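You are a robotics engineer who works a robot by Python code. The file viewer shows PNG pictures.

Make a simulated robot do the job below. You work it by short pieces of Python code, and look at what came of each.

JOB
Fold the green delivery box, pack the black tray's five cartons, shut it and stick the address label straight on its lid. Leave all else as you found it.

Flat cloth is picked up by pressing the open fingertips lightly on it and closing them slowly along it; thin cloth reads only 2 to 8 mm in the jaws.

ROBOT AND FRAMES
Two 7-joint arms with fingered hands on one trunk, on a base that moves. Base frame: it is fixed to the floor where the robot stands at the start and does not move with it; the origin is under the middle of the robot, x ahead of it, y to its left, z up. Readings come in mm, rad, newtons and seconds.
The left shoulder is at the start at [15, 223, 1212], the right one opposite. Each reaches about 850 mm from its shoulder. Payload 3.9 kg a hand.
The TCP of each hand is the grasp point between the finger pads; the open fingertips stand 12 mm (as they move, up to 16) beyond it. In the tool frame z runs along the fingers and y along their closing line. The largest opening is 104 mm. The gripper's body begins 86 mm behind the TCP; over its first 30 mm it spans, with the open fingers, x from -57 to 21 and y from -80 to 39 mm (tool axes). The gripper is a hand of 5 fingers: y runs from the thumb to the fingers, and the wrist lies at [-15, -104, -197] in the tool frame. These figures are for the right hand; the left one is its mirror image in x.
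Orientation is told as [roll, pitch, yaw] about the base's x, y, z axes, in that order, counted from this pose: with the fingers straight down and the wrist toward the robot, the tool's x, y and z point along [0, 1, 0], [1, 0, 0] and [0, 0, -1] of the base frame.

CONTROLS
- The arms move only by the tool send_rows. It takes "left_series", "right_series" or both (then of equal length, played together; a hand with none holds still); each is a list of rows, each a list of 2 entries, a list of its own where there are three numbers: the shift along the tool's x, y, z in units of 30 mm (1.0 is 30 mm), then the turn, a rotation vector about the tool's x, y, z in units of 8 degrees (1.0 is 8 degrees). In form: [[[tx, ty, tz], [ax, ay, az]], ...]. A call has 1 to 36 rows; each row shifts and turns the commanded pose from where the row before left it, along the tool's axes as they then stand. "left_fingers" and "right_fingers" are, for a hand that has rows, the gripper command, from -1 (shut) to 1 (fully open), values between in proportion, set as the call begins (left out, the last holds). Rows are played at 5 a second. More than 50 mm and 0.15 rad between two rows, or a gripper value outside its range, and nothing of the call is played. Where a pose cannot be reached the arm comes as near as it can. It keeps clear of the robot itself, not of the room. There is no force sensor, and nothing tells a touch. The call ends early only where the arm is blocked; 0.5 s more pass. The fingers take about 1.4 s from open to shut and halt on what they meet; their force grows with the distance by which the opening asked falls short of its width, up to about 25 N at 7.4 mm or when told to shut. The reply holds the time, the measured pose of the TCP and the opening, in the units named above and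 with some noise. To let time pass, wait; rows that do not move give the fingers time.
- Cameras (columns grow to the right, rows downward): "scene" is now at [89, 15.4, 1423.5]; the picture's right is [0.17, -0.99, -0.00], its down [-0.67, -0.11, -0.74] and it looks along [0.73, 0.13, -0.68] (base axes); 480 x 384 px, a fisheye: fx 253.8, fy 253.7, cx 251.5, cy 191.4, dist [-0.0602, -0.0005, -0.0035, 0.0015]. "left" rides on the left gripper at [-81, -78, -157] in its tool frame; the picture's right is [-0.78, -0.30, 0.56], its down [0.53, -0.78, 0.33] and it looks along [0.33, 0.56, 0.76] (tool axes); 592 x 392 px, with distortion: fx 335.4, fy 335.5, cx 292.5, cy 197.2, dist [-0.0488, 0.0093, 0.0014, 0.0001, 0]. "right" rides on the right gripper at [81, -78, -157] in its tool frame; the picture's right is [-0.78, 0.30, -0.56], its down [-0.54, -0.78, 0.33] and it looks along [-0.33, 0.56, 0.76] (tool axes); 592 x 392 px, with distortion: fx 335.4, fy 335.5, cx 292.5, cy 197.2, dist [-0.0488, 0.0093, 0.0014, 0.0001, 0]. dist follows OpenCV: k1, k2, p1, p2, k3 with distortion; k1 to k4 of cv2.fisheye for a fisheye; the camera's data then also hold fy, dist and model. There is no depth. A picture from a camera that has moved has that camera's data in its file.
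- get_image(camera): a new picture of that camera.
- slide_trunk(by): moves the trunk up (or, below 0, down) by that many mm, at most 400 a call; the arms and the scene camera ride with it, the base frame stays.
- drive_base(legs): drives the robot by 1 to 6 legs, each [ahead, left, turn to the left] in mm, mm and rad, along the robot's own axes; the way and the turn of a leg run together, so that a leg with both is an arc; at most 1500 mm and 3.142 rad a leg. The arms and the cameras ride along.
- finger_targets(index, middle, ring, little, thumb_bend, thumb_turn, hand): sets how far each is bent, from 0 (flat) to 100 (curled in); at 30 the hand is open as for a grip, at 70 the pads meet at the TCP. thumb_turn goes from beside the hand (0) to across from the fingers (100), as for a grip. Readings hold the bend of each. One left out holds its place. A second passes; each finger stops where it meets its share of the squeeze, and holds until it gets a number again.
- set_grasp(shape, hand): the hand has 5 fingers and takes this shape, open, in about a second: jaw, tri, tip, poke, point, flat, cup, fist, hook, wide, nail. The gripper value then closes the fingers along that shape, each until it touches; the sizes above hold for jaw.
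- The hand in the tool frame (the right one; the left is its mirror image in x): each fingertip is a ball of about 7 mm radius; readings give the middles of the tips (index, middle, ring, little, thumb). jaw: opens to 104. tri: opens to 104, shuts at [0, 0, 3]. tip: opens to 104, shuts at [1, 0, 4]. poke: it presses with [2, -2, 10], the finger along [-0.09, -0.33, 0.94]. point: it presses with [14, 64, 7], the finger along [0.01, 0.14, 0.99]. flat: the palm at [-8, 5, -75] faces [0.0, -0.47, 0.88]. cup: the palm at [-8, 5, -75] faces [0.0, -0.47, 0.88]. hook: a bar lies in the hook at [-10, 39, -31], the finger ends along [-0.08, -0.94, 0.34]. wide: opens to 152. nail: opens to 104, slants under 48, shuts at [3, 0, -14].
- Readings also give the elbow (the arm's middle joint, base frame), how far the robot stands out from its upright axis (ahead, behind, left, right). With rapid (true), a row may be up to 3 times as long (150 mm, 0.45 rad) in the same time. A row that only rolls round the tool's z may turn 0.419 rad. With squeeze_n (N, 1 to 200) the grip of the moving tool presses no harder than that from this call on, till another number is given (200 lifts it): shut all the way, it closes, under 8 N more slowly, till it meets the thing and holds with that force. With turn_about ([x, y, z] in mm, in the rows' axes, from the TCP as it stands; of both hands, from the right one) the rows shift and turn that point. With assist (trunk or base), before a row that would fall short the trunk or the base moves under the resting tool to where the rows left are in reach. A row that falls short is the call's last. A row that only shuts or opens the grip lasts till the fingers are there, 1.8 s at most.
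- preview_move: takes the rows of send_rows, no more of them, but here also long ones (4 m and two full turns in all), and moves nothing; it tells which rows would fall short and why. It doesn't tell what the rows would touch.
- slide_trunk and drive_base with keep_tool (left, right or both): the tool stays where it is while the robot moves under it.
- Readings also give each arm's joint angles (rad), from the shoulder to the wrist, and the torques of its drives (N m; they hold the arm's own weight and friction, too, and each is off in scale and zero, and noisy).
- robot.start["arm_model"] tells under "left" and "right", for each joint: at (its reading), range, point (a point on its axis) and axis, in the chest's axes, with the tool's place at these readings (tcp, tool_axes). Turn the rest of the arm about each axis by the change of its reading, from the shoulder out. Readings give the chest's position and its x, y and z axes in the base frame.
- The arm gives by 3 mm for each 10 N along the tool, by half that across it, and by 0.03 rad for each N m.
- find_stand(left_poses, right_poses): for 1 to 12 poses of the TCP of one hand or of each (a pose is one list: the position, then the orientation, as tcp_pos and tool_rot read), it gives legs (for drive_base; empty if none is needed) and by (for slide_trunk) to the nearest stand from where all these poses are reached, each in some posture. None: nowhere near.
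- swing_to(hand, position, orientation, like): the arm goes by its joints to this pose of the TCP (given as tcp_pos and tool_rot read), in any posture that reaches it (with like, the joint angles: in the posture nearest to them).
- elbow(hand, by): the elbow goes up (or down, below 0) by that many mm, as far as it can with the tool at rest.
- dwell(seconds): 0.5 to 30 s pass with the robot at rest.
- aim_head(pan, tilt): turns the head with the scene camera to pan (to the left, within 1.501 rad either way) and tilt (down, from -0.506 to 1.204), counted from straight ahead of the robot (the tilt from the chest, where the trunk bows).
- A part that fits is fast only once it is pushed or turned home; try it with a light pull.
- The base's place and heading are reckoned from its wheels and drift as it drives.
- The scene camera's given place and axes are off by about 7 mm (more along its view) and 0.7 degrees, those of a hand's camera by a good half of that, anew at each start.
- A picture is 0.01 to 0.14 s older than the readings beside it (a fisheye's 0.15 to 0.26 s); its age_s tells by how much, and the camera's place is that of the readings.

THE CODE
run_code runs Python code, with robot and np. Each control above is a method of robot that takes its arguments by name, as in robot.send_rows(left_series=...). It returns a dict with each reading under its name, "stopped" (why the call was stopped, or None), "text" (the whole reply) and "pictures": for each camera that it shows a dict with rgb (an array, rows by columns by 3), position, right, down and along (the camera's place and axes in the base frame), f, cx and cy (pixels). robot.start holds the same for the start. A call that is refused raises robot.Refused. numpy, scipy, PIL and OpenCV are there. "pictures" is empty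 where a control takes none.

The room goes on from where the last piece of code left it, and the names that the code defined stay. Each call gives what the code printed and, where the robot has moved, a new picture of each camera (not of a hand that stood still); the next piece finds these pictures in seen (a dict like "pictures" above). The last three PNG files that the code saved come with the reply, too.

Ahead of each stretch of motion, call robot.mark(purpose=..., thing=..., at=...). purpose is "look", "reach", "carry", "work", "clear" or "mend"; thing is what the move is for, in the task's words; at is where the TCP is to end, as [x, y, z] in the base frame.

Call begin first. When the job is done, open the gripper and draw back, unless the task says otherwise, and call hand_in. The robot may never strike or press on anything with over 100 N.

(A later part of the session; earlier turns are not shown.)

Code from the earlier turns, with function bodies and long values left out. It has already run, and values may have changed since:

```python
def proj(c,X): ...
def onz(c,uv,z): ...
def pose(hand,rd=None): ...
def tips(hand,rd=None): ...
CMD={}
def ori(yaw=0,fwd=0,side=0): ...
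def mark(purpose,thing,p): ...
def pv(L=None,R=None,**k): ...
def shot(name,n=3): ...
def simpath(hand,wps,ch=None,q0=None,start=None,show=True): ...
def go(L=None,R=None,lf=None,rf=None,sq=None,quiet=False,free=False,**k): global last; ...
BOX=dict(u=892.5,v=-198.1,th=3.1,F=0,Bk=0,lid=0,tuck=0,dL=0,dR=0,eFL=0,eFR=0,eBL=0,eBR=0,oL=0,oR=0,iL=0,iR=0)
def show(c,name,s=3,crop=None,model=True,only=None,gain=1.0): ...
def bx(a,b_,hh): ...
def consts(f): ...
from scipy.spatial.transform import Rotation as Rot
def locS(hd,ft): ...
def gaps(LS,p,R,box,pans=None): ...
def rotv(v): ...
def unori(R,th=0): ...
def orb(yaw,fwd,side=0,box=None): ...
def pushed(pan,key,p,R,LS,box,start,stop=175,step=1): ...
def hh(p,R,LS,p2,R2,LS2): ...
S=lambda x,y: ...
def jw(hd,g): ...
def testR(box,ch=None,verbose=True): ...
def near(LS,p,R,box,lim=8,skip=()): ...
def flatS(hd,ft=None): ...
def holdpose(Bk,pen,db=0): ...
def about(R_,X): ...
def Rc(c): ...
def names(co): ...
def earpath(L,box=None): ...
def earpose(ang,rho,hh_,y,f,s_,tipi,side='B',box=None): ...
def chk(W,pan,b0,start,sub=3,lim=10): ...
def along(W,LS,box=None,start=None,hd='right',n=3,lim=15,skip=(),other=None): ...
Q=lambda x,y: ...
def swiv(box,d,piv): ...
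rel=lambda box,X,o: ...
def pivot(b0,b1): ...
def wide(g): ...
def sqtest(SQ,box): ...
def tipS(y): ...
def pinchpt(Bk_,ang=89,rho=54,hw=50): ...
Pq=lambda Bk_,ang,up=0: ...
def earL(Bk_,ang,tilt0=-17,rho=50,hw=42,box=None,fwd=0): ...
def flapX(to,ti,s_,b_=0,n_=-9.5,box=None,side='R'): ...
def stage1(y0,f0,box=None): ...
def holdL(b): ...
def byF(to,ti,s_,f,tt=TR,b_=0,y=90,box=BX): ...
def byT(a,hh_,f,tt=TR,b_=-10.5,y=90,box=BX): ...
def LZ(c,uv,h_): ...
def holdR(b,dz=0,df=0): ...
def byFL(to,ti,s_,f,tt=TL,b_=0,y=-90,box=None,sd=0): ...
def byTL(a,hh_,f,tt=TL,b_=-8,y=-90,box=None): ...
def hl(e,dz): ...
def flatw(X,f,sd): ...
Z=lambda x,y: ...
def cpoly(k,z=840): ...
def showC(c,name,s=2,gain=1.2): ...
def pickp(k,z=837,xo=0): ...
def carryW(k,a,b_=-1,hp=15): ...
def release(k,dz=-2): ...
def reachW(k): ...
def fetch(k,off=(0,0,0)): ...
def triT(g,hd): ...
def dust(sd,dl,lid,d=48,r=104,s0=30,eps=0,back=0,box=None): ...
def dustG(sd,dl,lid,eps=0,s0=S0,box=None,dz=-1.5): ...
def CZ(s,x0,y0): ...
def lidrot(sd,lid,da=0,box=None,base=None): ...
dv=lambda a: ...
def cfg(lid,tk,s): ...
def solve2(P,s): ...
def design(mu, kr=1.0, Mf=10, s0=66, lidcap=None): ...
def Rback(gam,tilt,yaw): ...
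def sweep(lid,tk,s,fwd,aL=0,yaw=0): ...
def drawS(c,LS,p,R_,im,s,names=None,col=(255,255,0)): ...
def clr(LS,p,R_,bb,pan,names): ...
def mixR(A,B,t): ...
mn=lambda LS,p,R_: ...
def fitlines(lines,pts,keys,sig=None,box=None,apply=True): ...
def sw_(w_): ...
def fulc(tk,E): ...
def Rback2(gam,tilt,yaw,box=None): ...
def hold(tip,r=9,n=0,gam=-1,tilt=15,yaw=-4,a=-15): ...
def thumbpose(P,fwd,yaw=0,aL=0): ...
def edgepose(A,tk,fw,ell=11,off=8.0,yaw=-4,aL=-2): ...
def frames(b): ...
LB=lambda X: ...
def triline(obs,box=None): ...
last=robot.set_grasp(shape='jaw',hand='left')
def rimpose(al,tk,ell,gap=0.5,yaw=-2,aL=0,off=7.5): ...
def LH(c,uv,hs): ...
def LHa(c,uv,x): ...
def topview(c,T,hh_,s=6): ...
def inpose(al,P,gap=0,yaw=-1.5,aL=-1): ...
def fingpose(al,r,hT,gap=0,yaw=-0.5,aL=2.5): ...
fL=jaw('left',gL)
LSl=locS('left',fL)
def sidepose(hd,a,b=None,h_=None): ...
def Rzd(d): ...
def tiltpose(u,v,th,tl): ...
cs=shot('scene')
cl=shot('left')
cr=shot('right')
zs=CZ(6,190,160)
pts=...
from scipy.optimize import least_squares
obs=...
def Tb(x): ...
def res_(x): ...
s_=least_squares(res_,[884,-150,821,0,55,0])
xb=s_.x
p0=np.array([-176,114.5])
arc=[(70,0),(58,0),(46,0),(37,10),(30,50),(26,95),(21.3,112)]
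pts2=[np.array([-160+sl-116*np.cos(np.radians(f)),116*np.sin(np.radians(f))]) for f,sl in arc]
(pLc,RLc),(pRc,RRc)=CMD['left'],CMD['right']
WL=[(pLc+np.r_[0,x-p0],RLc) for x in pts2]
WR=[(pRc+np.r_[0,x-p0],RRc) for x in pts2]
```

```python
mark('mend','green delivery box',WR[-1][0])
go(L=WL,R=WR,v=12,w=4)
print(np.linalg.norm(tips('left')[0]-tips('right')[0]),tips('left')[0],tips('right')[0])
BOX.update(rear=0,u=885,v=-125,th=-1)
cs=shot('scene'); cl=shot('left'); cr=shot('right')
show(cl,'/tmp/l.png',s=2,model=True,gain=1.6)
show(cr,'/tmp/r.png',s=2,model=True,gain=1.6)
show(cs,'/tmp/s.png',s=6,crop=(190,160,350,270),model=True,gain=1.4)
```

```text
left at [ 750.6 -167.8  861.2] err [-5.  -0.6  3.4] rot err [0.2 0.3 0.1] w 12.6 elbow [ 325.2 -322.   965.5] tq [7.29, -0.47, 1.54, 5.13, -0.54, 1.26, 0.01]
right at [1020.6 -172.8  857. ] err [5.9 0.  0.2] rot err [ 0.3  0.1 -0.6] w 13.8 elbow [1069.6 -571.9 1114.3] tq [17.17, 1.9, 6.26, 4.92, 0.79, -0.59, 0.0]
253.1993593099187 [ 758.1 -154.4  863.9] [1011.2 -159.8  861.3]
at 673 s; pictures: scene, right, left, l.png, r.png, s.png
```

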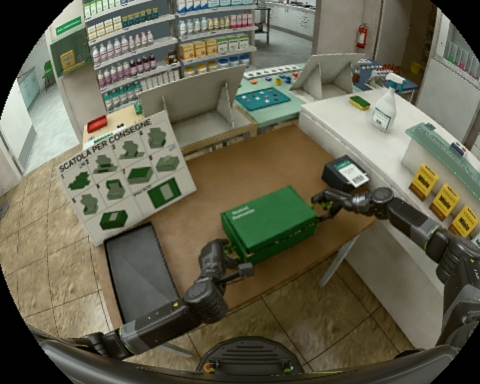

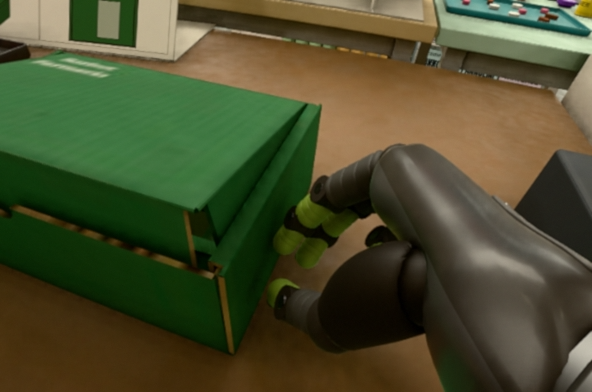

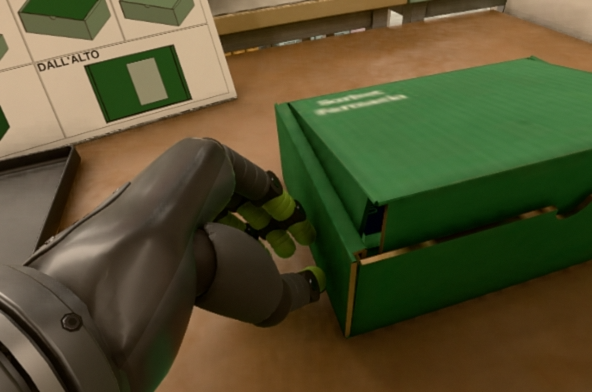

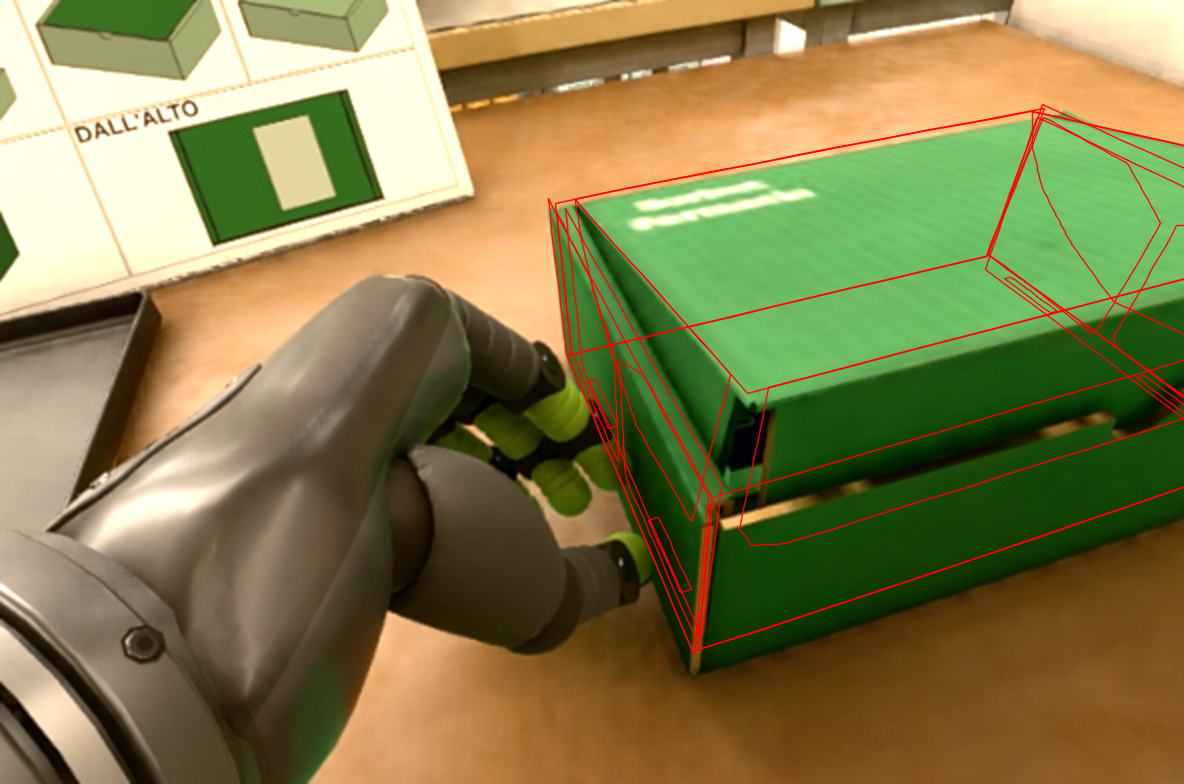

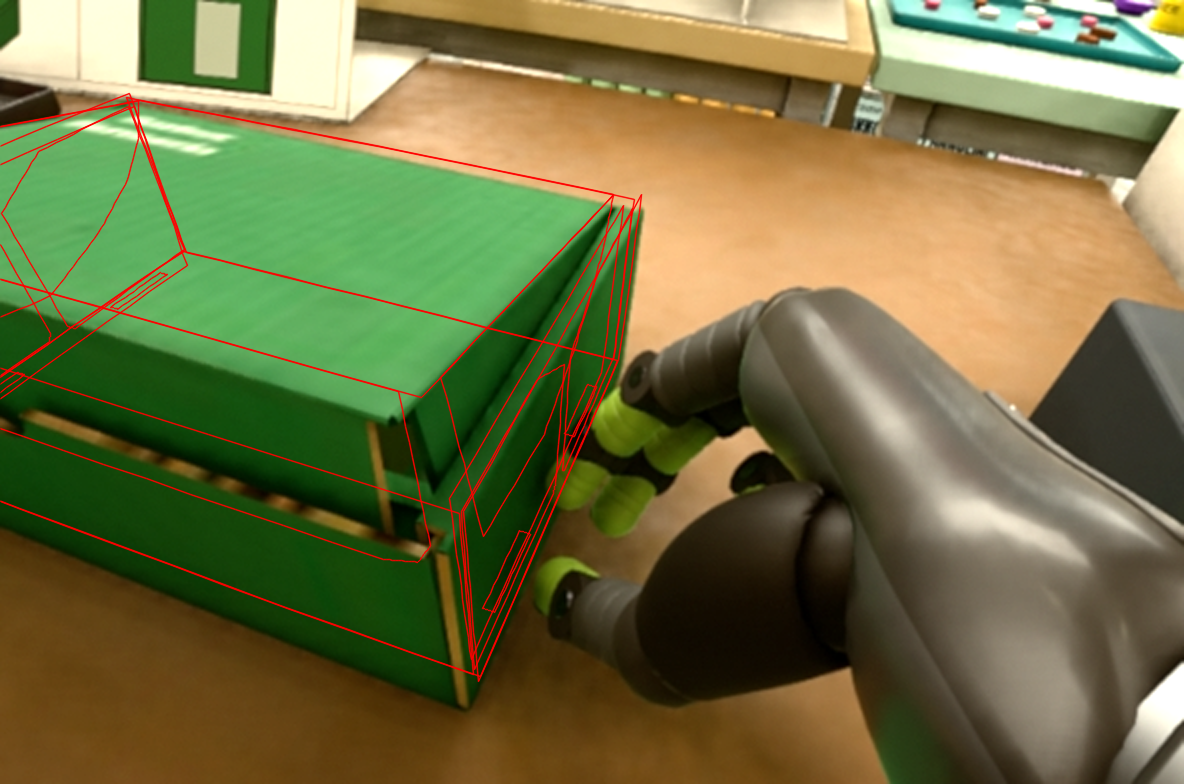

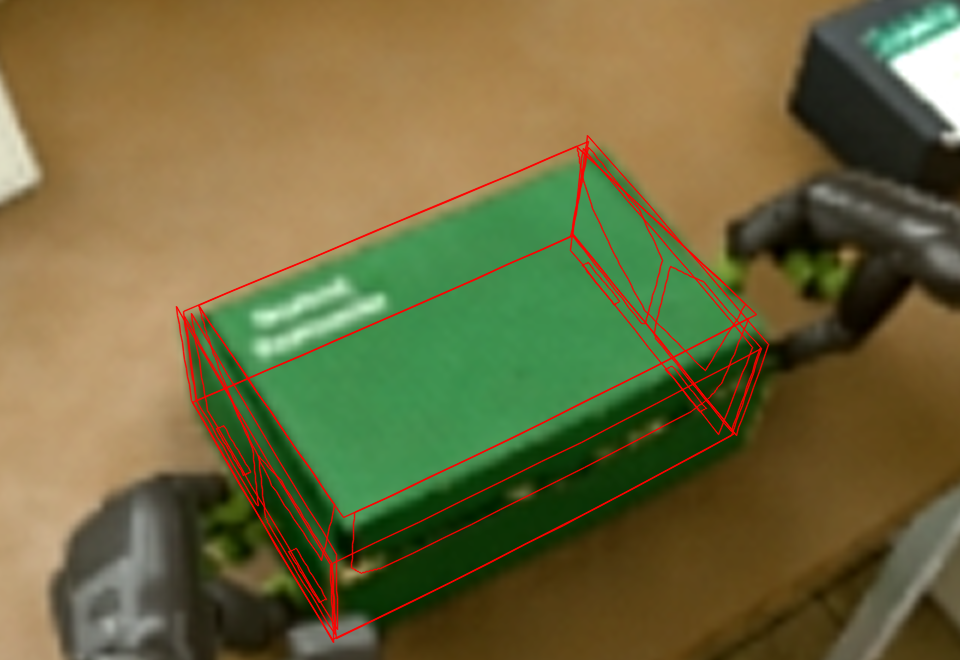

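```python
pts=[(cl,'oL',(-116.5,-77,0),Q(694,673)),(cl,'oL',(-196,-77,0),Q(706,528)),(cl,'lid',(-107,303,0),Q(752,404)),(cl,'oL',(-196,77,0),Q(556,207)),
     (cr,'oR',(116.5,-77,0),Q(463,708)),(cr,'oR',(196,-77,0),Q(442,553)),(cr,'lid',(107,303,0),Q(394,424)),(cr,'oR',(196,77,0),Q(638,210)),(cl,'oR',(196,77,0),Q(1064,113))]
print(fitlines([],pts,['u','v','th','lid']))
show(cl,'/tmp/l.png',s=10,crop=(330,180,420,280),model=False,gain=3.0)
show(cr,'/tmp/r.png',s=10,crop=(160,190,250,290),model=False,gain=3.0)
RBX=Rzd(BOX['th']); 
def LB(X): return Rzd(-BOX['th'])@(np.asarray(X,float)-bx(0,0,0))
for uv in (Q(745,435),Q(745,460),Q(745,480)):
    print([np.round(LB(onz(cl,uv,822+z_)[0])) for z_ in (60,32,17,2)])
for uv in (Q(400,450),Q(405,490)):
    print([np.round(LB(onz(cr,uv,822+z_)[0])) for z_ in (60,32,17,2)])
```

```text
{'u': 884.9, 'v': -133.2, 'th': -1.9, 'lid': 77.9} res [ 2.   0.7  3.8 -5.6  1.7  1.2 -0.6 -1.  -1.7  1.9 -2.6 -2.9 -2.1 -1.   0.  -1.5 -0.8 -0.9]
{'u': 884.9225980073202, 'v': -133.18191942857194, 'th': -1.924364921331755, 'lid': 77.92329113224295}
[array([-90., -41.,  60.]), array([-77., -18.,  32.]), array([-70.,  -5.,  17.]), array([-63.,   7.,   2.])]
[array([-94., -49.,  60.]), array([-82., -28.,  32.]), array([-75., -16.,  17.]), array([-68.,  -5.,   2.])]
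[array([-97., -56.,  60.]), array([-85., -36.,  32.]), array([-79., -25.,  17.]), array([-72., -14.,   2.])]
[array([ 87., -43.,  60.]), array([ 71., -21.,  32.]), array([ 63., -10.,  17.]), array([54.,  1.,  2.])]
[array([ 94., -54.,  60.]), array([ 80., -35.,  32.]), array([ 73., -25.,  17.]), array([ 66., -15.,   2.])]
at 673 s; pictures: l.png, r.png
```

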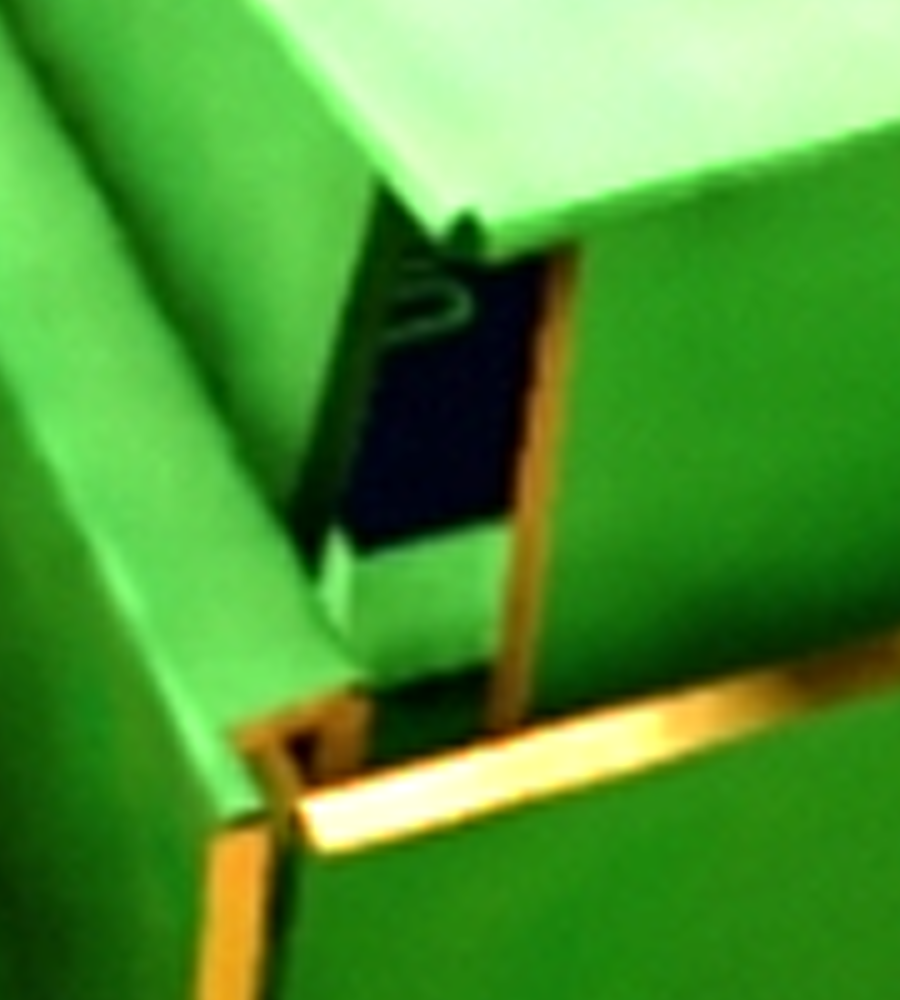

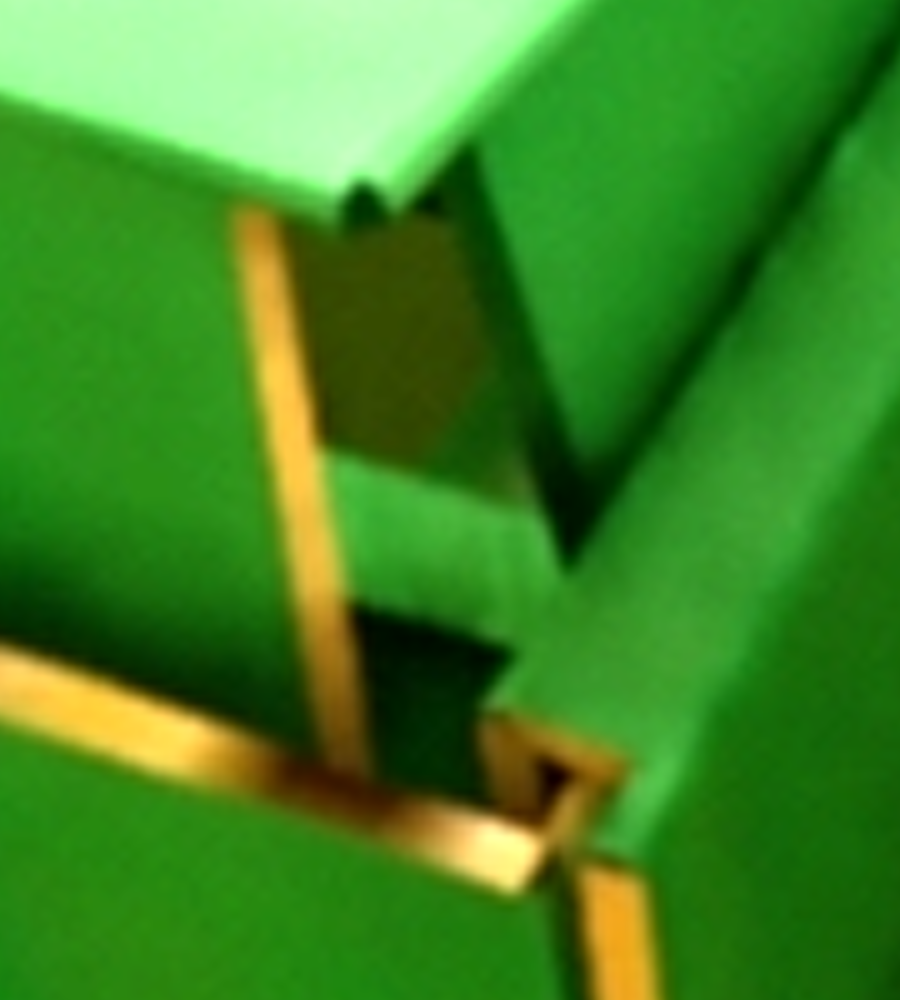

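```python
Rpress=ori(-35,8,0)
def presspose(a,b,h_,R_=None):   # lowest tip's centre at height h_, TCP over (a,b)
    R_=Rpress if R_ is None else R_
    low=min((R_@t)[2] for t in fL); X=bx(a,b,h_); X[2]-=low
    return (X,R_)
(pLc,RLc),(pRc,RRc)=CMD['left'],CMD['right']
WL=[(pLc+[-18,0,10],RLc),(pLc+[-20,-4,85],mixR(RLc,Rpress,0.3)),(bx(-70,-42,140),mixR(RLc,Rpress,0.8)),presspose(-8,-38,120),presspose(-5,-38,103)]
Rw=ori(-20,60,0)
WR=[(pRc+[18,-2,8],RRc),(pRc+[35,-35,45],mixR(RRc,Rw,0.3)),(np.array([1080,-235,925.]),mixR(RRc,Rw,0.7)),(np.array([1115,-245,935.]),Rw),(np.array([1120,-245,935.]),Rw)]
along(WL,LSl,hd='left',lim=12); along(WR,locS('right',triT(-0.2,'right')),hd='right',lim=25)
simpath('left',WL+[presspose(-5,-38,84)]); simpath('right',WR)
print(pv(L=WL,R=WR,v=22,w=7))
```

```text
* [-128.  -38.   36.] {'eFL': (-0.9, 'Itip'), 'dL': (5.8, 'Itip'), 'oL': (-2.9, 'Itip'), 'iL': (2.6, 'Itip')} 
  [-134.  -39.   39.] {'eFL': (5.1, 'Itip'), 'dL': (11.9, 'Itip'), 'oL': (3.1, 'Itip'), 'iL': (8.6, 'Itip')} 
  [-140.  -39.   42.] {'eFL': (11.1, 'Itip'), 'oL': (9.1, 'Itip')} 
* [-146.  -39.   46.] {} 
  [-147.  -40.   71.] {} 
  [-147.  -42.   96.] {} 
* [-148.  -43.  121.] {} 
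  [-122.  -43.  127.] {} 
  [-96. -42. 134.] {} 
* [-70. -42. 140.] {} 
  [-49. -41. 135.] {} 
  [-29. -39. 130.] {} 
* [ -8. -38. 125.] {'lid': (9.8, 'Ttip')} 
  [ -7. -38. 119.] {'lid': (4.3, 'Ttip')} 
  [ -6. -38. 114.] {'lid': (-1.3, 'Ttip')} 
* [ -5. -38. 108.] {'lid': (-6.9, 'Ttip'), 'tuck': (9.9, 'Td')} 
* [131. -35.  35.] {'base': (22.1, 'Ttip'), 'F': (12.6, 'Ttip'), 'eBR': (5.3, 'Itip'), 'eFR': (-1.5, 'Itip'), 'dR': (5.3, 'Itip'), 'oR': (-3.5, 'Itip'), 'iR': (2.0, 'Itip'), 'table': (21, 'Ttip')} 
  [137. -36.  37.] {'F': (17.2, 'Ttip'), 'eBR': (9.3, 'Itip'), 'eFR': (4.5, 'Itip'), 'dR': (11.3, 'Itip'), 'oR': (2.5, 'Itip'), 'iR': (8.0, 'Itip'), 'table': (24, 'Ttip')} 
  [143. -36.  40.] {'F': (22.4, 'Ttip'), 'eBR': (14.2, 'Itip'), 'eFR': (10.5, 'Itip'), 'dR': (17.4, 'Itip'), 'oR': (8.5, 'Itip'), 'iR': (14.0, 'Itip')} 
* [149. -37.  43.] {'eBR': (19.6, 'Itip'), 'eFR': (16.5, 'Itip'), 'dR': (23.5, 'Itip'), 'oR': (14.5, 'Itip'), 'iR': (20.0, 'Itip')} 
  [155. -47.  55.] {'eFR': (23.8, 'Itip'), 'oR': (21.8, 'Itip')} 
  [161. -58.  67.] {} 
* [167. -69.  80.] {} 
  [178. -78.  88.] {} 
  [188. -86.  95.] {} 
* [198. -95. 103.] {} 
  [210. -98. 106.] {} 
  [ 222. -101.  110.] {} 
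* [ 234. -104.  113.] {} 
  [ 235. -104.  113.] {} 
  [ 237. -104.  113.] {} 
* [ 239. -104.  113.] {} 
left [ 737.6 -167.2  867.8] err 0/0 worst 0 elbow [ 311. -320.  973.] wrist [ 612. -301.  996.] q [0.08, 0.44, -0.93, 2.03, -0.56, -1.14, 1.82]
left [ 735.6 -171.2  942.8] err 0/0 worst 0 elbow [ 332. -274.  986.] wrist [ 616. -292. 1088.] q [0.25, 0.46, -0.94, 2.25, -0.29, -1.43, 1.46]
left [ 813.6 -172.8  962. ] err 0/0 worst 0 elbow [ 444. -228. 1007.] wrist [ 715. -276. 1134.] q [0.57, 0.22, -1.03, 2.02, -0.07, -1.63, 1.11]
left [ 875.7 -170.9  946.9] err 0/0 worst 0 elbow [ 506. -225. 1027.] wrist [ 788. -270. 1128.] q [0.69, 0.06, -1.08, 1.74, -0.02, -1.58, 1.01]
left [ 878.6 -171.   929.9] err 0/0 worst 0 elbow [ 504. -229. 1023.] wrist [ 791. -270. 1111.] q [0.67, 0.06, -1.1, 1.7, -0.04, -1.53, 1.03]
left [ 878.6 -171.   910.9] err 0/0 worst 0 elbow [ 499. -233. 1018.] wrist [ 791. -270. 1092.] q [0.65, 0.07, -1.11, 1.67, -0.06, -1.49, 1.05]
right [1032.7 -174.8  864.8] err 0/0 worst 0 elbow [1072. -570. 1120.] wrist [1158. -309.  993.] q [0.88, 0.77, -1.27, 1.04, 2.45, -0.73, -0.88]
right [1049.7 -207.8  901.8] err 0/0 worst 0 elbow [1084. -666. 1131.] wrist [1118. -388. 1015.] q [0.64, 1.03, -1.1, 1.51, 2.47, -0.26, -1.03]
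right [1080. -235.  925.] err 0/0 worst 0 elbow [ 999. -739. 1044.] wrist [1070. -450.  987.] q [-0.03, 0.81, -0.31, 1.72, 2.39, -0.05, -1.5]
right [1115. -245.  935.] err 0/0 worst 0 elbow [ 863. -696.  960.] wrist [1053. -460.  943.] q [-0.12, 0.28, 0.17, 1.65, 2.22, -0.33, -1.91]
right [1120. -245.  935.] err 0/0 worst 0 elbow [ 866. -694.  960.] wrist [1058. -460.  943.] q [-0.11, 0.29, 0.17, 1.64, 2.23, -0.34, -1.91]
13 rows: ['every row is in reach']
every row is in reach
left fingertips at the last pose, as now bent (base frame): [[899.0, 93.0, 928.0], [883.0, 99.0, 928.0], [868.0, 104.0, 932.0], [854.0, 109.0, 945.0], [885.0, 69.0, 925.0]]
right fingertips at the last pose, as now bent (base frame): [[1136.0, 94.0, 943.0], [1154.0, 94.0, 944.0], [1167.0, 31.0, 955.0], [1177.0, 24.0, 958.0], [1145.0, 80.0, 920.0]]
at 673 s; pictures: scene
```

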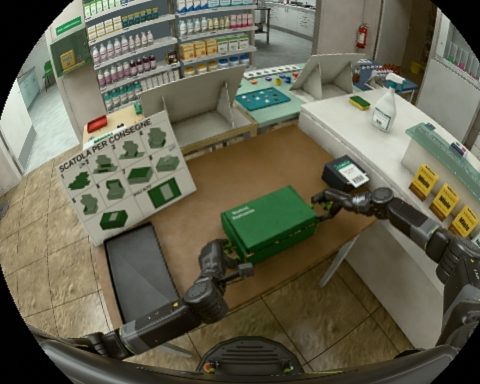

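```python
print([ (k,np.shape(v)) for k,v in cr.items() if k!='rd'])
LAB=np.array([[1193,-180,896.5],[1271,-182,896.5],[1275,-62,896.5],[1198,-60,896.5]])
pRm,RRm=pose('right')
def projfrom(p,R_,X):
    # point X seen from hand pose (p,R_) == transformed point seen from the present picture
    return np.array([np.ravel(proj(cr,pRm+RRm@(R_.T@(x-p)))) for x in X])
for p,o in (((1120,-235,925),(-20,30,5)),((1150,-250,930),(-20,35,0)),((1170,-240,930),(-20,40,0)),((1160,-260,915),(-22,45,0)),((1170,-250,900),(-22,40,0)),((1180,-260,905),(-25,50,0))):
    R_=ori(*o); p=np.array(p,float); print(p,o,np.round(projfrom(p,R_,LAB)).tolist(),'cam z',round((p+R_@[81,-78,-157])[2]),'wrist d',round(np.linalg.norm(p+R_@[-15,-104,-197]-[775,-655,1272])))
```

```text
[('position', (3,)), ('right', (3,)), ('down', (3,)), ('along', (3,)), ('f', ()), ('cx', ()), ('cy', ()), ('fy', ()), ('dist', (5,)), ('model', ()), ('age_s', ()), ('rgb', (392, 592, 3)), ('name', ()), ('raw', ())]
[1120. -235.  925.] (-20, 30, 5) [[323.0, 257.0], [383.0, 275.0], [340.0, 198.0], [290.0, 175.0]] cam z 1028 wrist d 452
[1150. -250.  930.] (-20, 35, 0) [[275.0, 244.0], [335.0, 267.0], [295.0, 193.0], [245.0, 167.0]] cam z 1014 wrist d 455
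[1170. -240.  930.] (-20, 40, 0) [[255.0, 253.0], [321.0, 278.0], [277.0, 205.0], [223.0, 177.0]] cam z 1000 wrist d 477
[1160. -260.  915.] (-22, 45, 0) [[259.0, 233.0], [319.0, 259.0], [270.0, 198.0], [220.0, 170.0]] cam z 971 wrist d 473
[1170. -250.  900.] (-22, 40, 0) [[272.0, 214.0], [334.0, 243.0], [285.0, 177.0], [232.0, 146.0]] cam z 970 wrist d 486
[1180. -260.  905.] (-25, 50, 0) [[239.0, 219.0], [301.0, 249.0], [246.0, 193.0], [192.0, 163.0]] cam z 946 wrist d 496
at 673 s; pictures: none, as the robot has not moved
```

```python
for p,o in (((1195,-255,905),(-25,38,0)),((1200,-250,915),(-25,35,0)),((1195,-245,920),(-28,35,0)),((1205,-240,915),(-25,40,0))):
    R_=ori(*o); p=np.array(p,float); print(p,o,np.round(projfrom(p,R_,LAB)).tolist(),'cam z',round((p+R_@[81,-78,-157])[2]),'wrist',np.round(p+R_@[-15,-104,-197]),round(np.linalg.norm(p+R_@[-15,-104,-197]-[775,-655,1272])))
    print('   tips',np.round(projfrom(p,R_,[p+R_@t for t in triT(-0.25,'right')])).tolist())
Rw=ori(-25,36,0); pw=np.array([1198,-248,915.])
WR=[(pRc+[18,-2,8],RRc),(pRc+[42,-32,35],mixR(RRc,Rw,0.3)),(np.array([1110,-245,910.]),mixR(RRc,Rw,0.7)),(np.array([1170,-250,915.]),Rw),(pw,Rw)]
along(WR,locS('right',triT(-0.25,'right')),hd='right',lim=35,skip=('base','F','eBR','eFR','dR','oR','iR','lid','tuck'))
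simpath('right',WR)
print(pv(L=WL,R=WR,v=22,w=7))
```

```text
[1195. -255.  905.] (-25, 38, 0) [[238.0, 200.0], [308.0, 229.0], [261.0, 159.0], [203.0, 127.0]] cam z 981 wrist [1123. -446.  996.] 491
   tips [[291.0, 225.0], [313.0, 240.0], [398.0, 291.0], [427.0, 302.0], [275.0, 318.0]]
[1200. -250.  915.] (-25, 35, 0) [[229.0, 209.0], [303.0, 235.0], [260.0, 159.0], [200.0, 127.0]] cam z 999 wrist [1130. -436. 1017.] 489
   tips [[291.0, 225.0], [313.0, 240.0], [398.0, 291.0], [427.0, 302.0], [275.0, 318.0]]
[1195. -245.  920.] (-28, 35, 0) [[229.0, 219.0], [301.0, 241.0], [254.0, 161.0], [194.0, 132.0]] cam z 1004 wrist [1115. -427. 1022.] 480
   tips [[291.0, 225.0], [313.0, 240.0], [398.0, 291.0], [427.0, 302.0], [275.0, 318.0]]
[1205. -240.  915.] (-25, 40, 0) [[224.0, 222.0], [299.0, 249.0], [250.0, 174.0], [189.0, 143.0]] cam z 985 wrist [1131. -433.  999.] 501
   tips [[291.0, 225.0], [313.0, 240.0], [398.0, 291.0], [427.0, 302.0], [275.0, 318.0]]
* [131. -35.  35.] {'table': (21, 'Ttip')} 
  [137. -36.  37.] {'table': (24, 'Ttip')} 
  [143. -36.  40.] {'table': (27, 'Ttip')} 
* [149. -37.  43.] {'table': (29, 'Ttip')} 
  [157. -46.  52.] {} 
  [166. -56.  61.] {} 
* [174. -66.  70.] {} 
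  [192. -79.  76.] {} 
  [210. -91.  82.] {} 
* [ 229. -104.   88.] {} 
  [ 249. -105.   90.] {} 
  [ 269. -106.   91.] {} 
* [ 289. -107.   93.] {} 
  [ 298. -106.   93.] {} 
  [ 307. -105.   93.] {} 
* [ 317. -104.   93.] {} 
right [1032.7 -174.8  864.8] err 0/0 worst 0 elbow [1072. -570. 1120.] wrist [1158. -309.  993.] q [0.88, 0.77, -1.27, 1.04, 2.45, -0.73, -0.88]
right [1056.7 -204.8  891.8] err 0/0 worst 0 elbow [1096. -641. 1157.] wrist [1126. -369. 1026.] q [0.87, 1.02, -1.36, 1.47, 2.31, -0.27, -0.73]
right [1110. -245.  910.] err 0/0 worst 0 elbow [1108. -679. 1208.] wrist [1098. -432. 1032.] q [1.09, 1.2, -1.77, 1.72, 2.33, 0.3, -0.76]
right [1170. -250.  915.] err 0/0 worst 0 elbow [1107. -676. 1201.] wrist [1099. -438. 1013.] q [1.06, 1.18, -1.79, 1.69, 2.34, 0.6, -0.84]
right [1198. -248.  915.] err 0/0 worst 0 elbow [1107. -674. 1200.] wrist [1127. -436. 1013.] q [1.06, 1.18, -1.76, 1.59, 2.26, 0.52, -0.74]
14 rows: ['every row is in reach']
every row is in reach
left fingertips at the last pose, as now bent (base frame): [[899.0, 93.0, 928.0], [883.0, 99.0, 928.0], [868.0, 104.0, 932.0], [854.0, 109.0, 945.0], [885.0, 69.0, 925.0]]
right fingertips at the last pose, as now bent (base frame): [[1214.0, 117.0, 918.0], [1232.0, 115.0, 919.0], [1240.0, 62.0, 954.0], [1250.0, 55.0, 959.0], [1219.0, 94.0, 903.0]]
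at 673 s; pictures: scene
```

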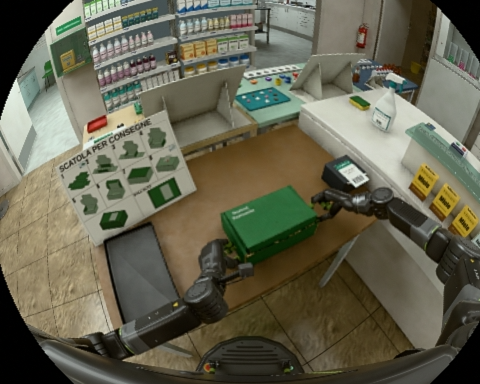

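```python
mark('work','lid of the green delivery box',WL[-1][0])
go(L=WL,R=WR,v=22,w=7)
print(np.round([LB(t) for t in tips('left')],1))
tqA=np.array(last['left_joint torques'])
cs=shot('scene'); cl=shot('left'); cr=shot('right')
show(cl,'/tmp/l.png',s=2,model=True,gain=1.6)
show(cr,'/tmp/r.png',s=2,model=False,gain=1.0)
```

```text
left at [ 877.  -173.5  930.1] err [-1.6 -2.5  0.2] rot err [ 0.   0.1 -0.4] w 11.7 elbow [ 500.2 -229.5 1021.8] tq [12.25, -1.6, 3.9, 3.81, -0.64, 0.21, 0.01]
right at [1201.  -248.7  915.6] err [ 3.  -0.7  0.6] rot err [ 0.2 -0.  -0.2] w 14.1 elbow [1106.1 -678.4 1195.9] tq [15.64, 5.45, 8.64, 1.6, -0.54, 0.46, 0.02]
[[  5.9 -32.4 106.2]
 [ -8.8 -23.2 105.5]
 [-21.7 -14.4 109.6]
 [-33.4  -5.6 122.5]
 [-13.4 -52.2 103.4]]
at 677 s; pictures: scene, right, left, l.png, r.png
```

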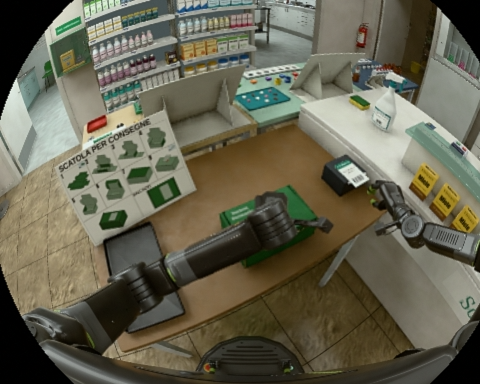

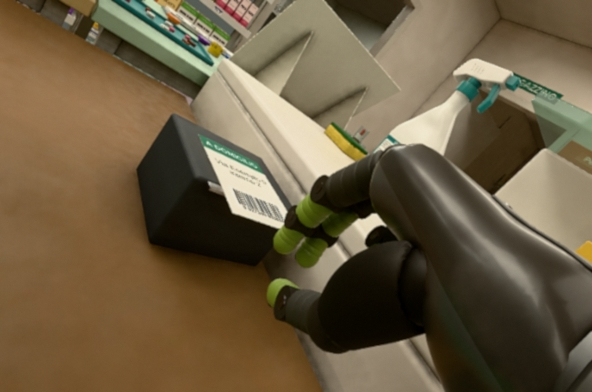

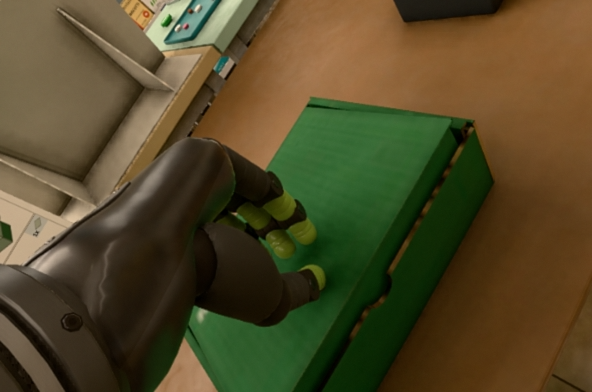

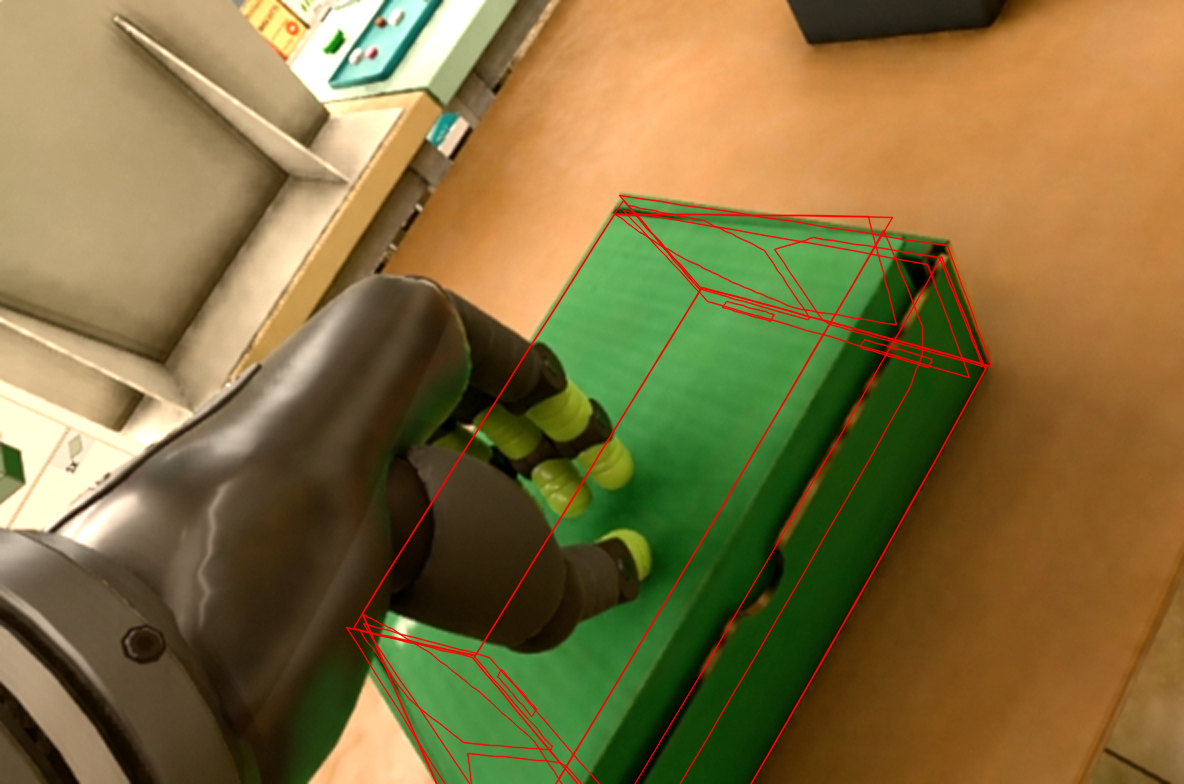

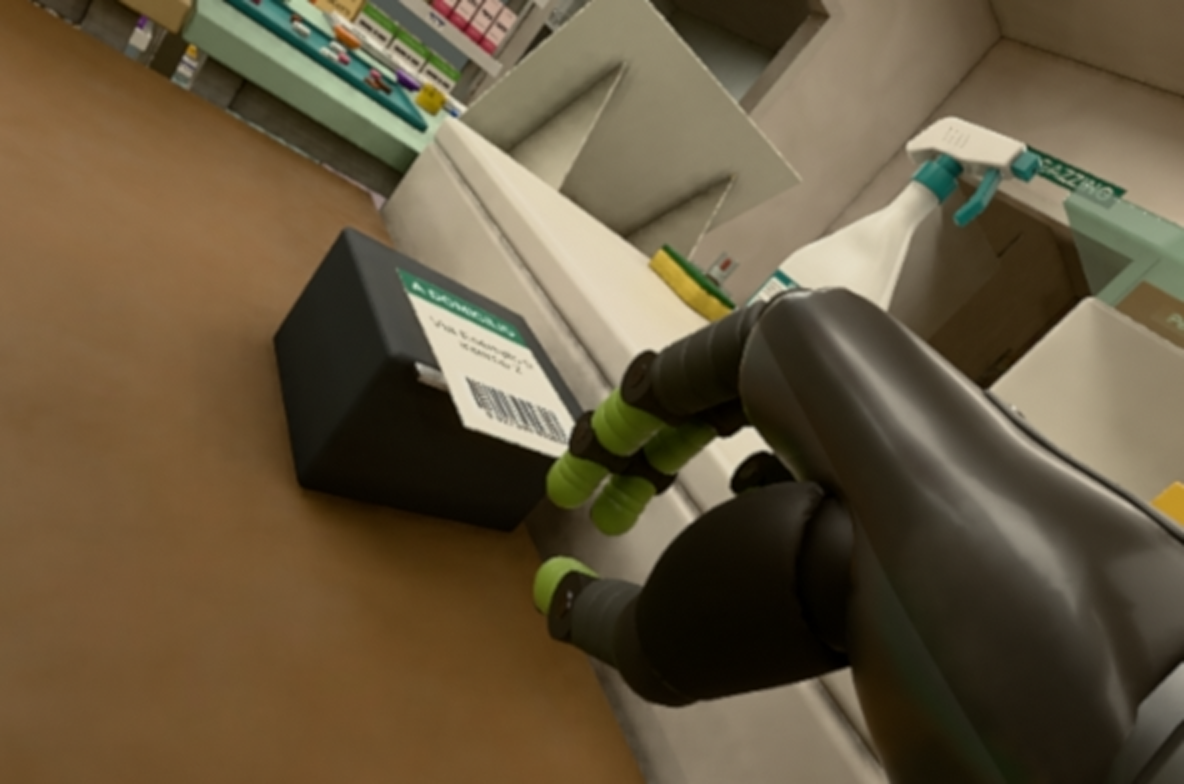

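```python
go(L=[(CMD['left'][0]+[0,0,-17],Rpress)],v=6)
print(np.round([LB(t) for t in tips('left')],1)); print(np.round(np.array(last['left_joint torques'])-tqA,2))
BOX['lid']=88.3
cl=shot('left')
show(cl,'/tmp/l.png',s=2,model=False,gain=1.6)
```

```text
left at [ 878.1 -173.7  914.1] err [-0.5 -2.7  1.2] rot err [ 0.   0.1 -0.4] w 12.4 elbow [ 495.  -228.8 1018.6] tq [11.62, -1.44, 3.48, 3.65, -0.56, 0.24, -0.02]
[[  7.  -32.5  90.2]
 [ -7.7 -23.3  89.5]
 [-20.5 -14.4  93.6]
 [-32.3  -5.6 106.5]
 [-14.5 -52.3  87.4]]
[-0.6  0.2 -0.4 -0.2  0.1  0.  -0. ]
at 678 s; pictures: scene, left, l.png
```

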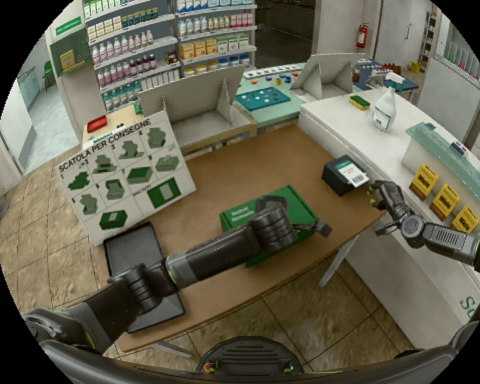

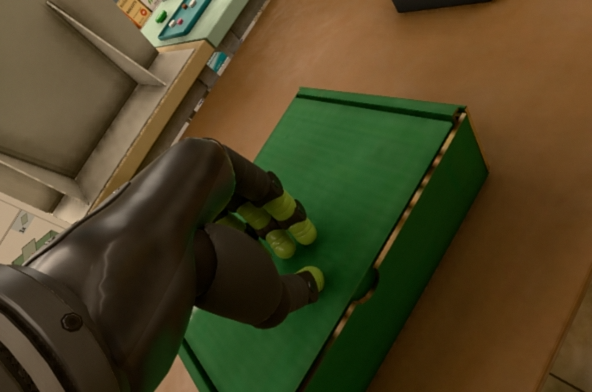

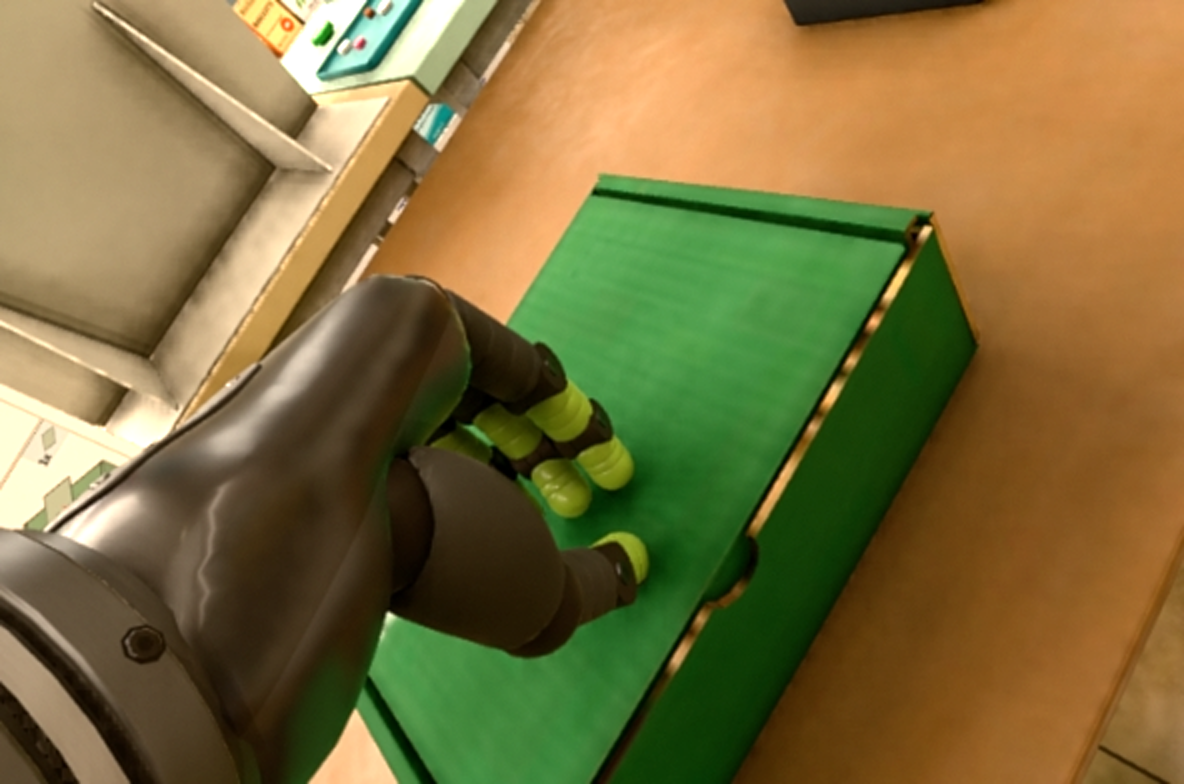

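```python
go(L=[(CMD['left'][0]+[0,0,-4],Rpress)],v=4)
print(np.round([LB(t) for t in tips('left')],1)); print(np.round(np.array(last['left_joint torques'])-tqA,2))
cl=shot('left'); cl_pressed=cl
show(cl,'/tmp/l.png',s=2,model=False,gain=1.6)
```

```text
left at [ 877.6 -172.4  910.9] err [-1.1 -1.4  2. ] rot err [-0.1 -0.  -0.5] w 12.4 elbow [ 497.  -227.4 1014. ] tq [11.25, -1.54, 3.63, 2.96, -0.47, 0.4, -0.05]
[[  6.4 -31.3  87. ]
 [ -8.3 -22.1  86.3]
 [-21.2 -13.2  90.4]
 [-33.   -4.4 103.2]
 [-14.1 -51.3  84. ]]
[-1.   0.1 -0.3 -0.8  0.2  0.2 -0.1]
at 679 s; pictures: scene, left, l.png
```

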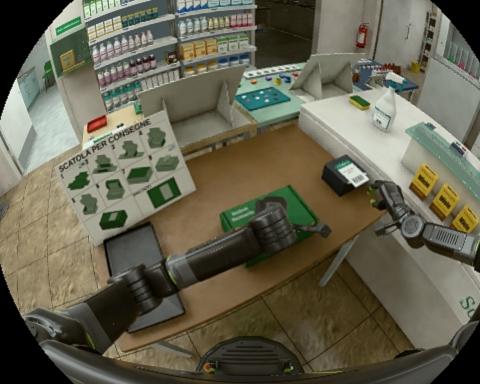

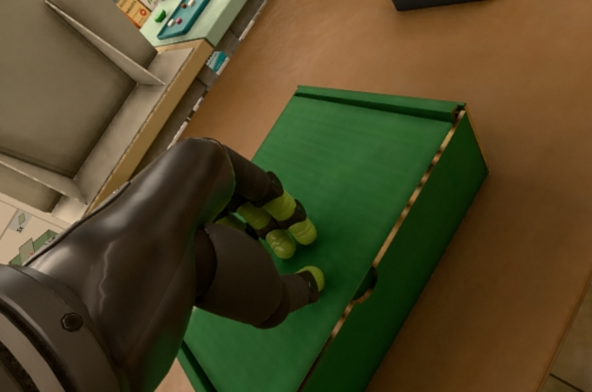

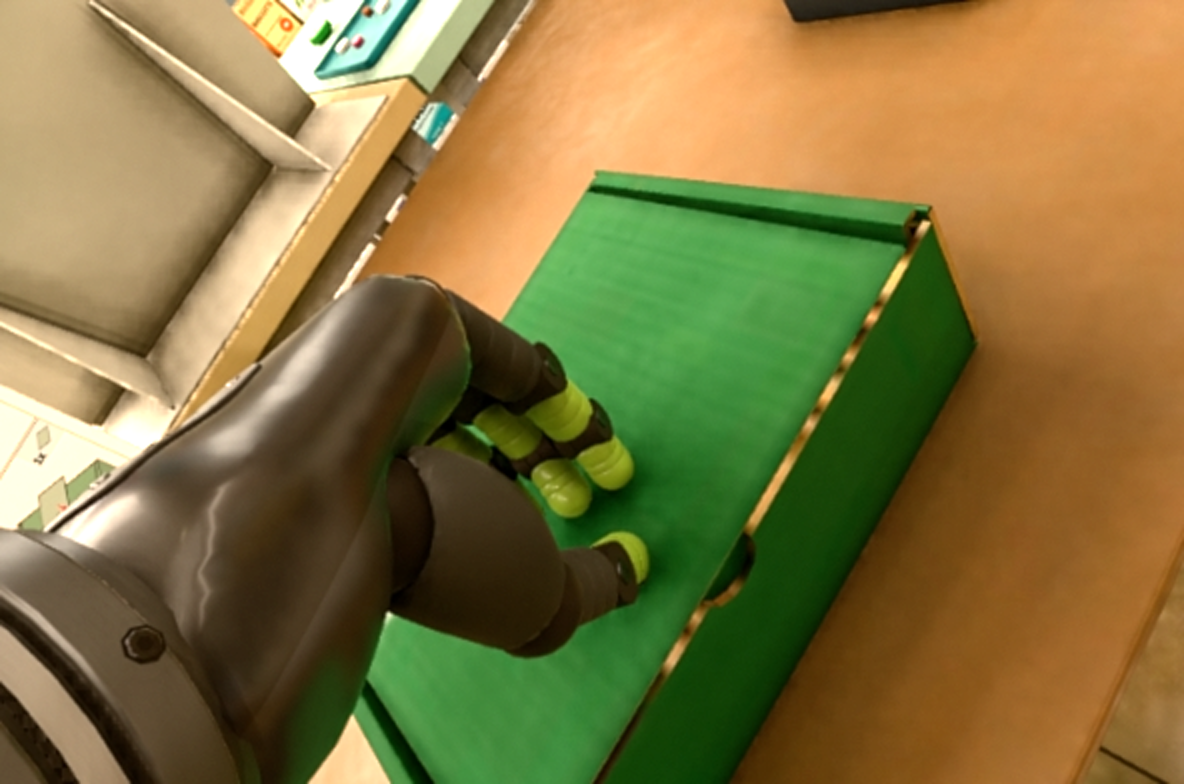

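```python
pLm,RLm=pose('left')
def projL(p,R_,X): return np.array([np.ravel(proj(cl,pLm+RLm@(R_.T@(x-p)))) for x in X])
lidc=[bx(-107,-72,80),bx(107,-72,80),bx(107,76,80),bx(-107,76,80)]
labc=[bx(-20,-58,80),bx(58,-58,80),bx(58,62,80),bx(-20,62,80)]
up=np.array([0,0,90.])
for X,o in (((-120,20,135),(-45,10,0)),((-120,40,130),(-50,15,-10)),((-110,50,130),(-40,10,-15)),((-100,60,130),(-55,10,-10))):
    p=bx(*X); R_=ori(*o); print(X,o,'lid',np.round(projL(p,R_,lidc)).tolist(),'lab',np.round(projL(p,R_,labc)).tolist())
    simpath('left',[(p+up,R_),(bx(19,42,90)+up,R_)])
```

```text
(-120, 20, 135) (-45, 10, 0) lid [[492.0, 318.0], [581.0, 17.0], [391.0, 49.0], [299.0, 246.0]] lab [[509.0, 174.0], [540.0, 74.0], [386.0, 87.0], [353.0, 159.0]]
left [ 765.7 -109.2 1047. ] err 0/0 worst 0 elbow [ 402. -162. 1065.] wrist [ 658. -196. 1223.] q [0.77, 0.44, -0.83, 2.13, 0.39, -1.61, 0.77]
left [ 905.3  -91.8 1002. ] err 0/0 worst 0 elbow [ 514. -181. 1073.] wrist [ 798. -178. 1178.] q [0.88, 0.11, -0.97, 1.58, 0.24, -1.38, 0.76]
(-120, 40, 130) (-50, 15, -10) lid [[527.0, 325.0], [562.0, 65.0], [388.0, 86.0], [301.0, 265.0]] lab [[520.0, 189.0], [534.0, 108.0], [385.0, 117.0], [357.0, 179.0]]
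left [ 766.3  -89.2 1042. ] err 0/0 worst 0 elbow [ 345. -162. 1072.] wrist [ 619. -148. 1200.] q [0.71, 0.6, -0.77, 2.09, 0.58, -1.23, 0.72]
left [ 905.3  -91.8 1002. ] err 0/0 worst 0 elbow [ 473. -175. 1061.] wrist [ 758. -151. 1160.] q [0.82, 0.22, -0.92, 1.65, 0.38, -1.13, 0.72]
(-110, 50, 130) (-40, 10, -15) lid [[523.0, 390.0], [618.0, 105.0], [421.0, 86.0], [300.0, 270.0]] lab [[545.0, 240.0], [577.0, 149.0], [413.0, 123.0], [372.0, 188.0]]
left [ 776.7  -79.5 1042. ] err 0/0 worst 0 elbow [ 377. -168. 1059.] wrist [ 639. -141. 1208.] q [0.71, 0.5, -0.71, 2.02, 0.54, -1.36, 0.82]
left [ 905.3  -91.8 1002. ] err 0/0 worst 0 elbow [ 488. -185. 1056.] wrist [ 768. -153. 1168.] q [0.8, 0.17, -0.87, 1.62, 0.34, -1.24, 0.85]
(-100, 60, 130) (-55, 10, -10) lid [[566.0, 350.0], [560.0, 62.0], [377.0, 86.0], [309.0, 291.0]] lab [[537.0, 199.0], [538.0, 109.0], [379.0, 121.0], [358.0, 192.0]]
left [ 787.   -69.9 1042. ] err 0/0 worst 0 elbow [ 376. -149. 1083.] wrist [ 647. -108. 1213.] q [0.81, 0.53, -0.76, 1.9, 0.75, -1.25, 0.54]
left [ 905.3  -91.8 1002. ] err 0/0 worst 0 elbow [ 482. -167. 1074.] wrist [ 766. -130. 1173.] q [0.87, 0.21, -0.9, 1.57, 0.55, -1.16, 0.58]
at 679 s; pictures: none, as the robot has not moved
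```

```python
RLw=ori(-45,10,0); pLw=bx(-125,20,138)
WL=[(CMD['left'][0]+[-4,3,30],Rpress),(bx(-60,-12,136),mixR(Rpress,RLw,0.5)),(pLw,RLw)]
mark('clear','lid of the green delivery box',pLw)
go(L=WL,v=24,w=7)
cs=shot('scene'); cl=shot('left')
show(cl,'/tmp/l.png',s=2,model=False,gain=1.6)
show(cs,'/tmp/s.png',s=6,crop=(190,160,350,270),model=False,gain=1.4)
```

```text
left at [ 756.8 -109.3  961.3] err [-3.9 -0.4  1.3] rot err [ 0.3  0.1 -0.3] w 12.5 elbow [ 362.3 -186.3 1040.6] tq [11.67, 3.0, 4.67, 3.59, -0.68, 0.47, 0.01]
at 681 s; pictures: scene, left, l.png, s.png
```

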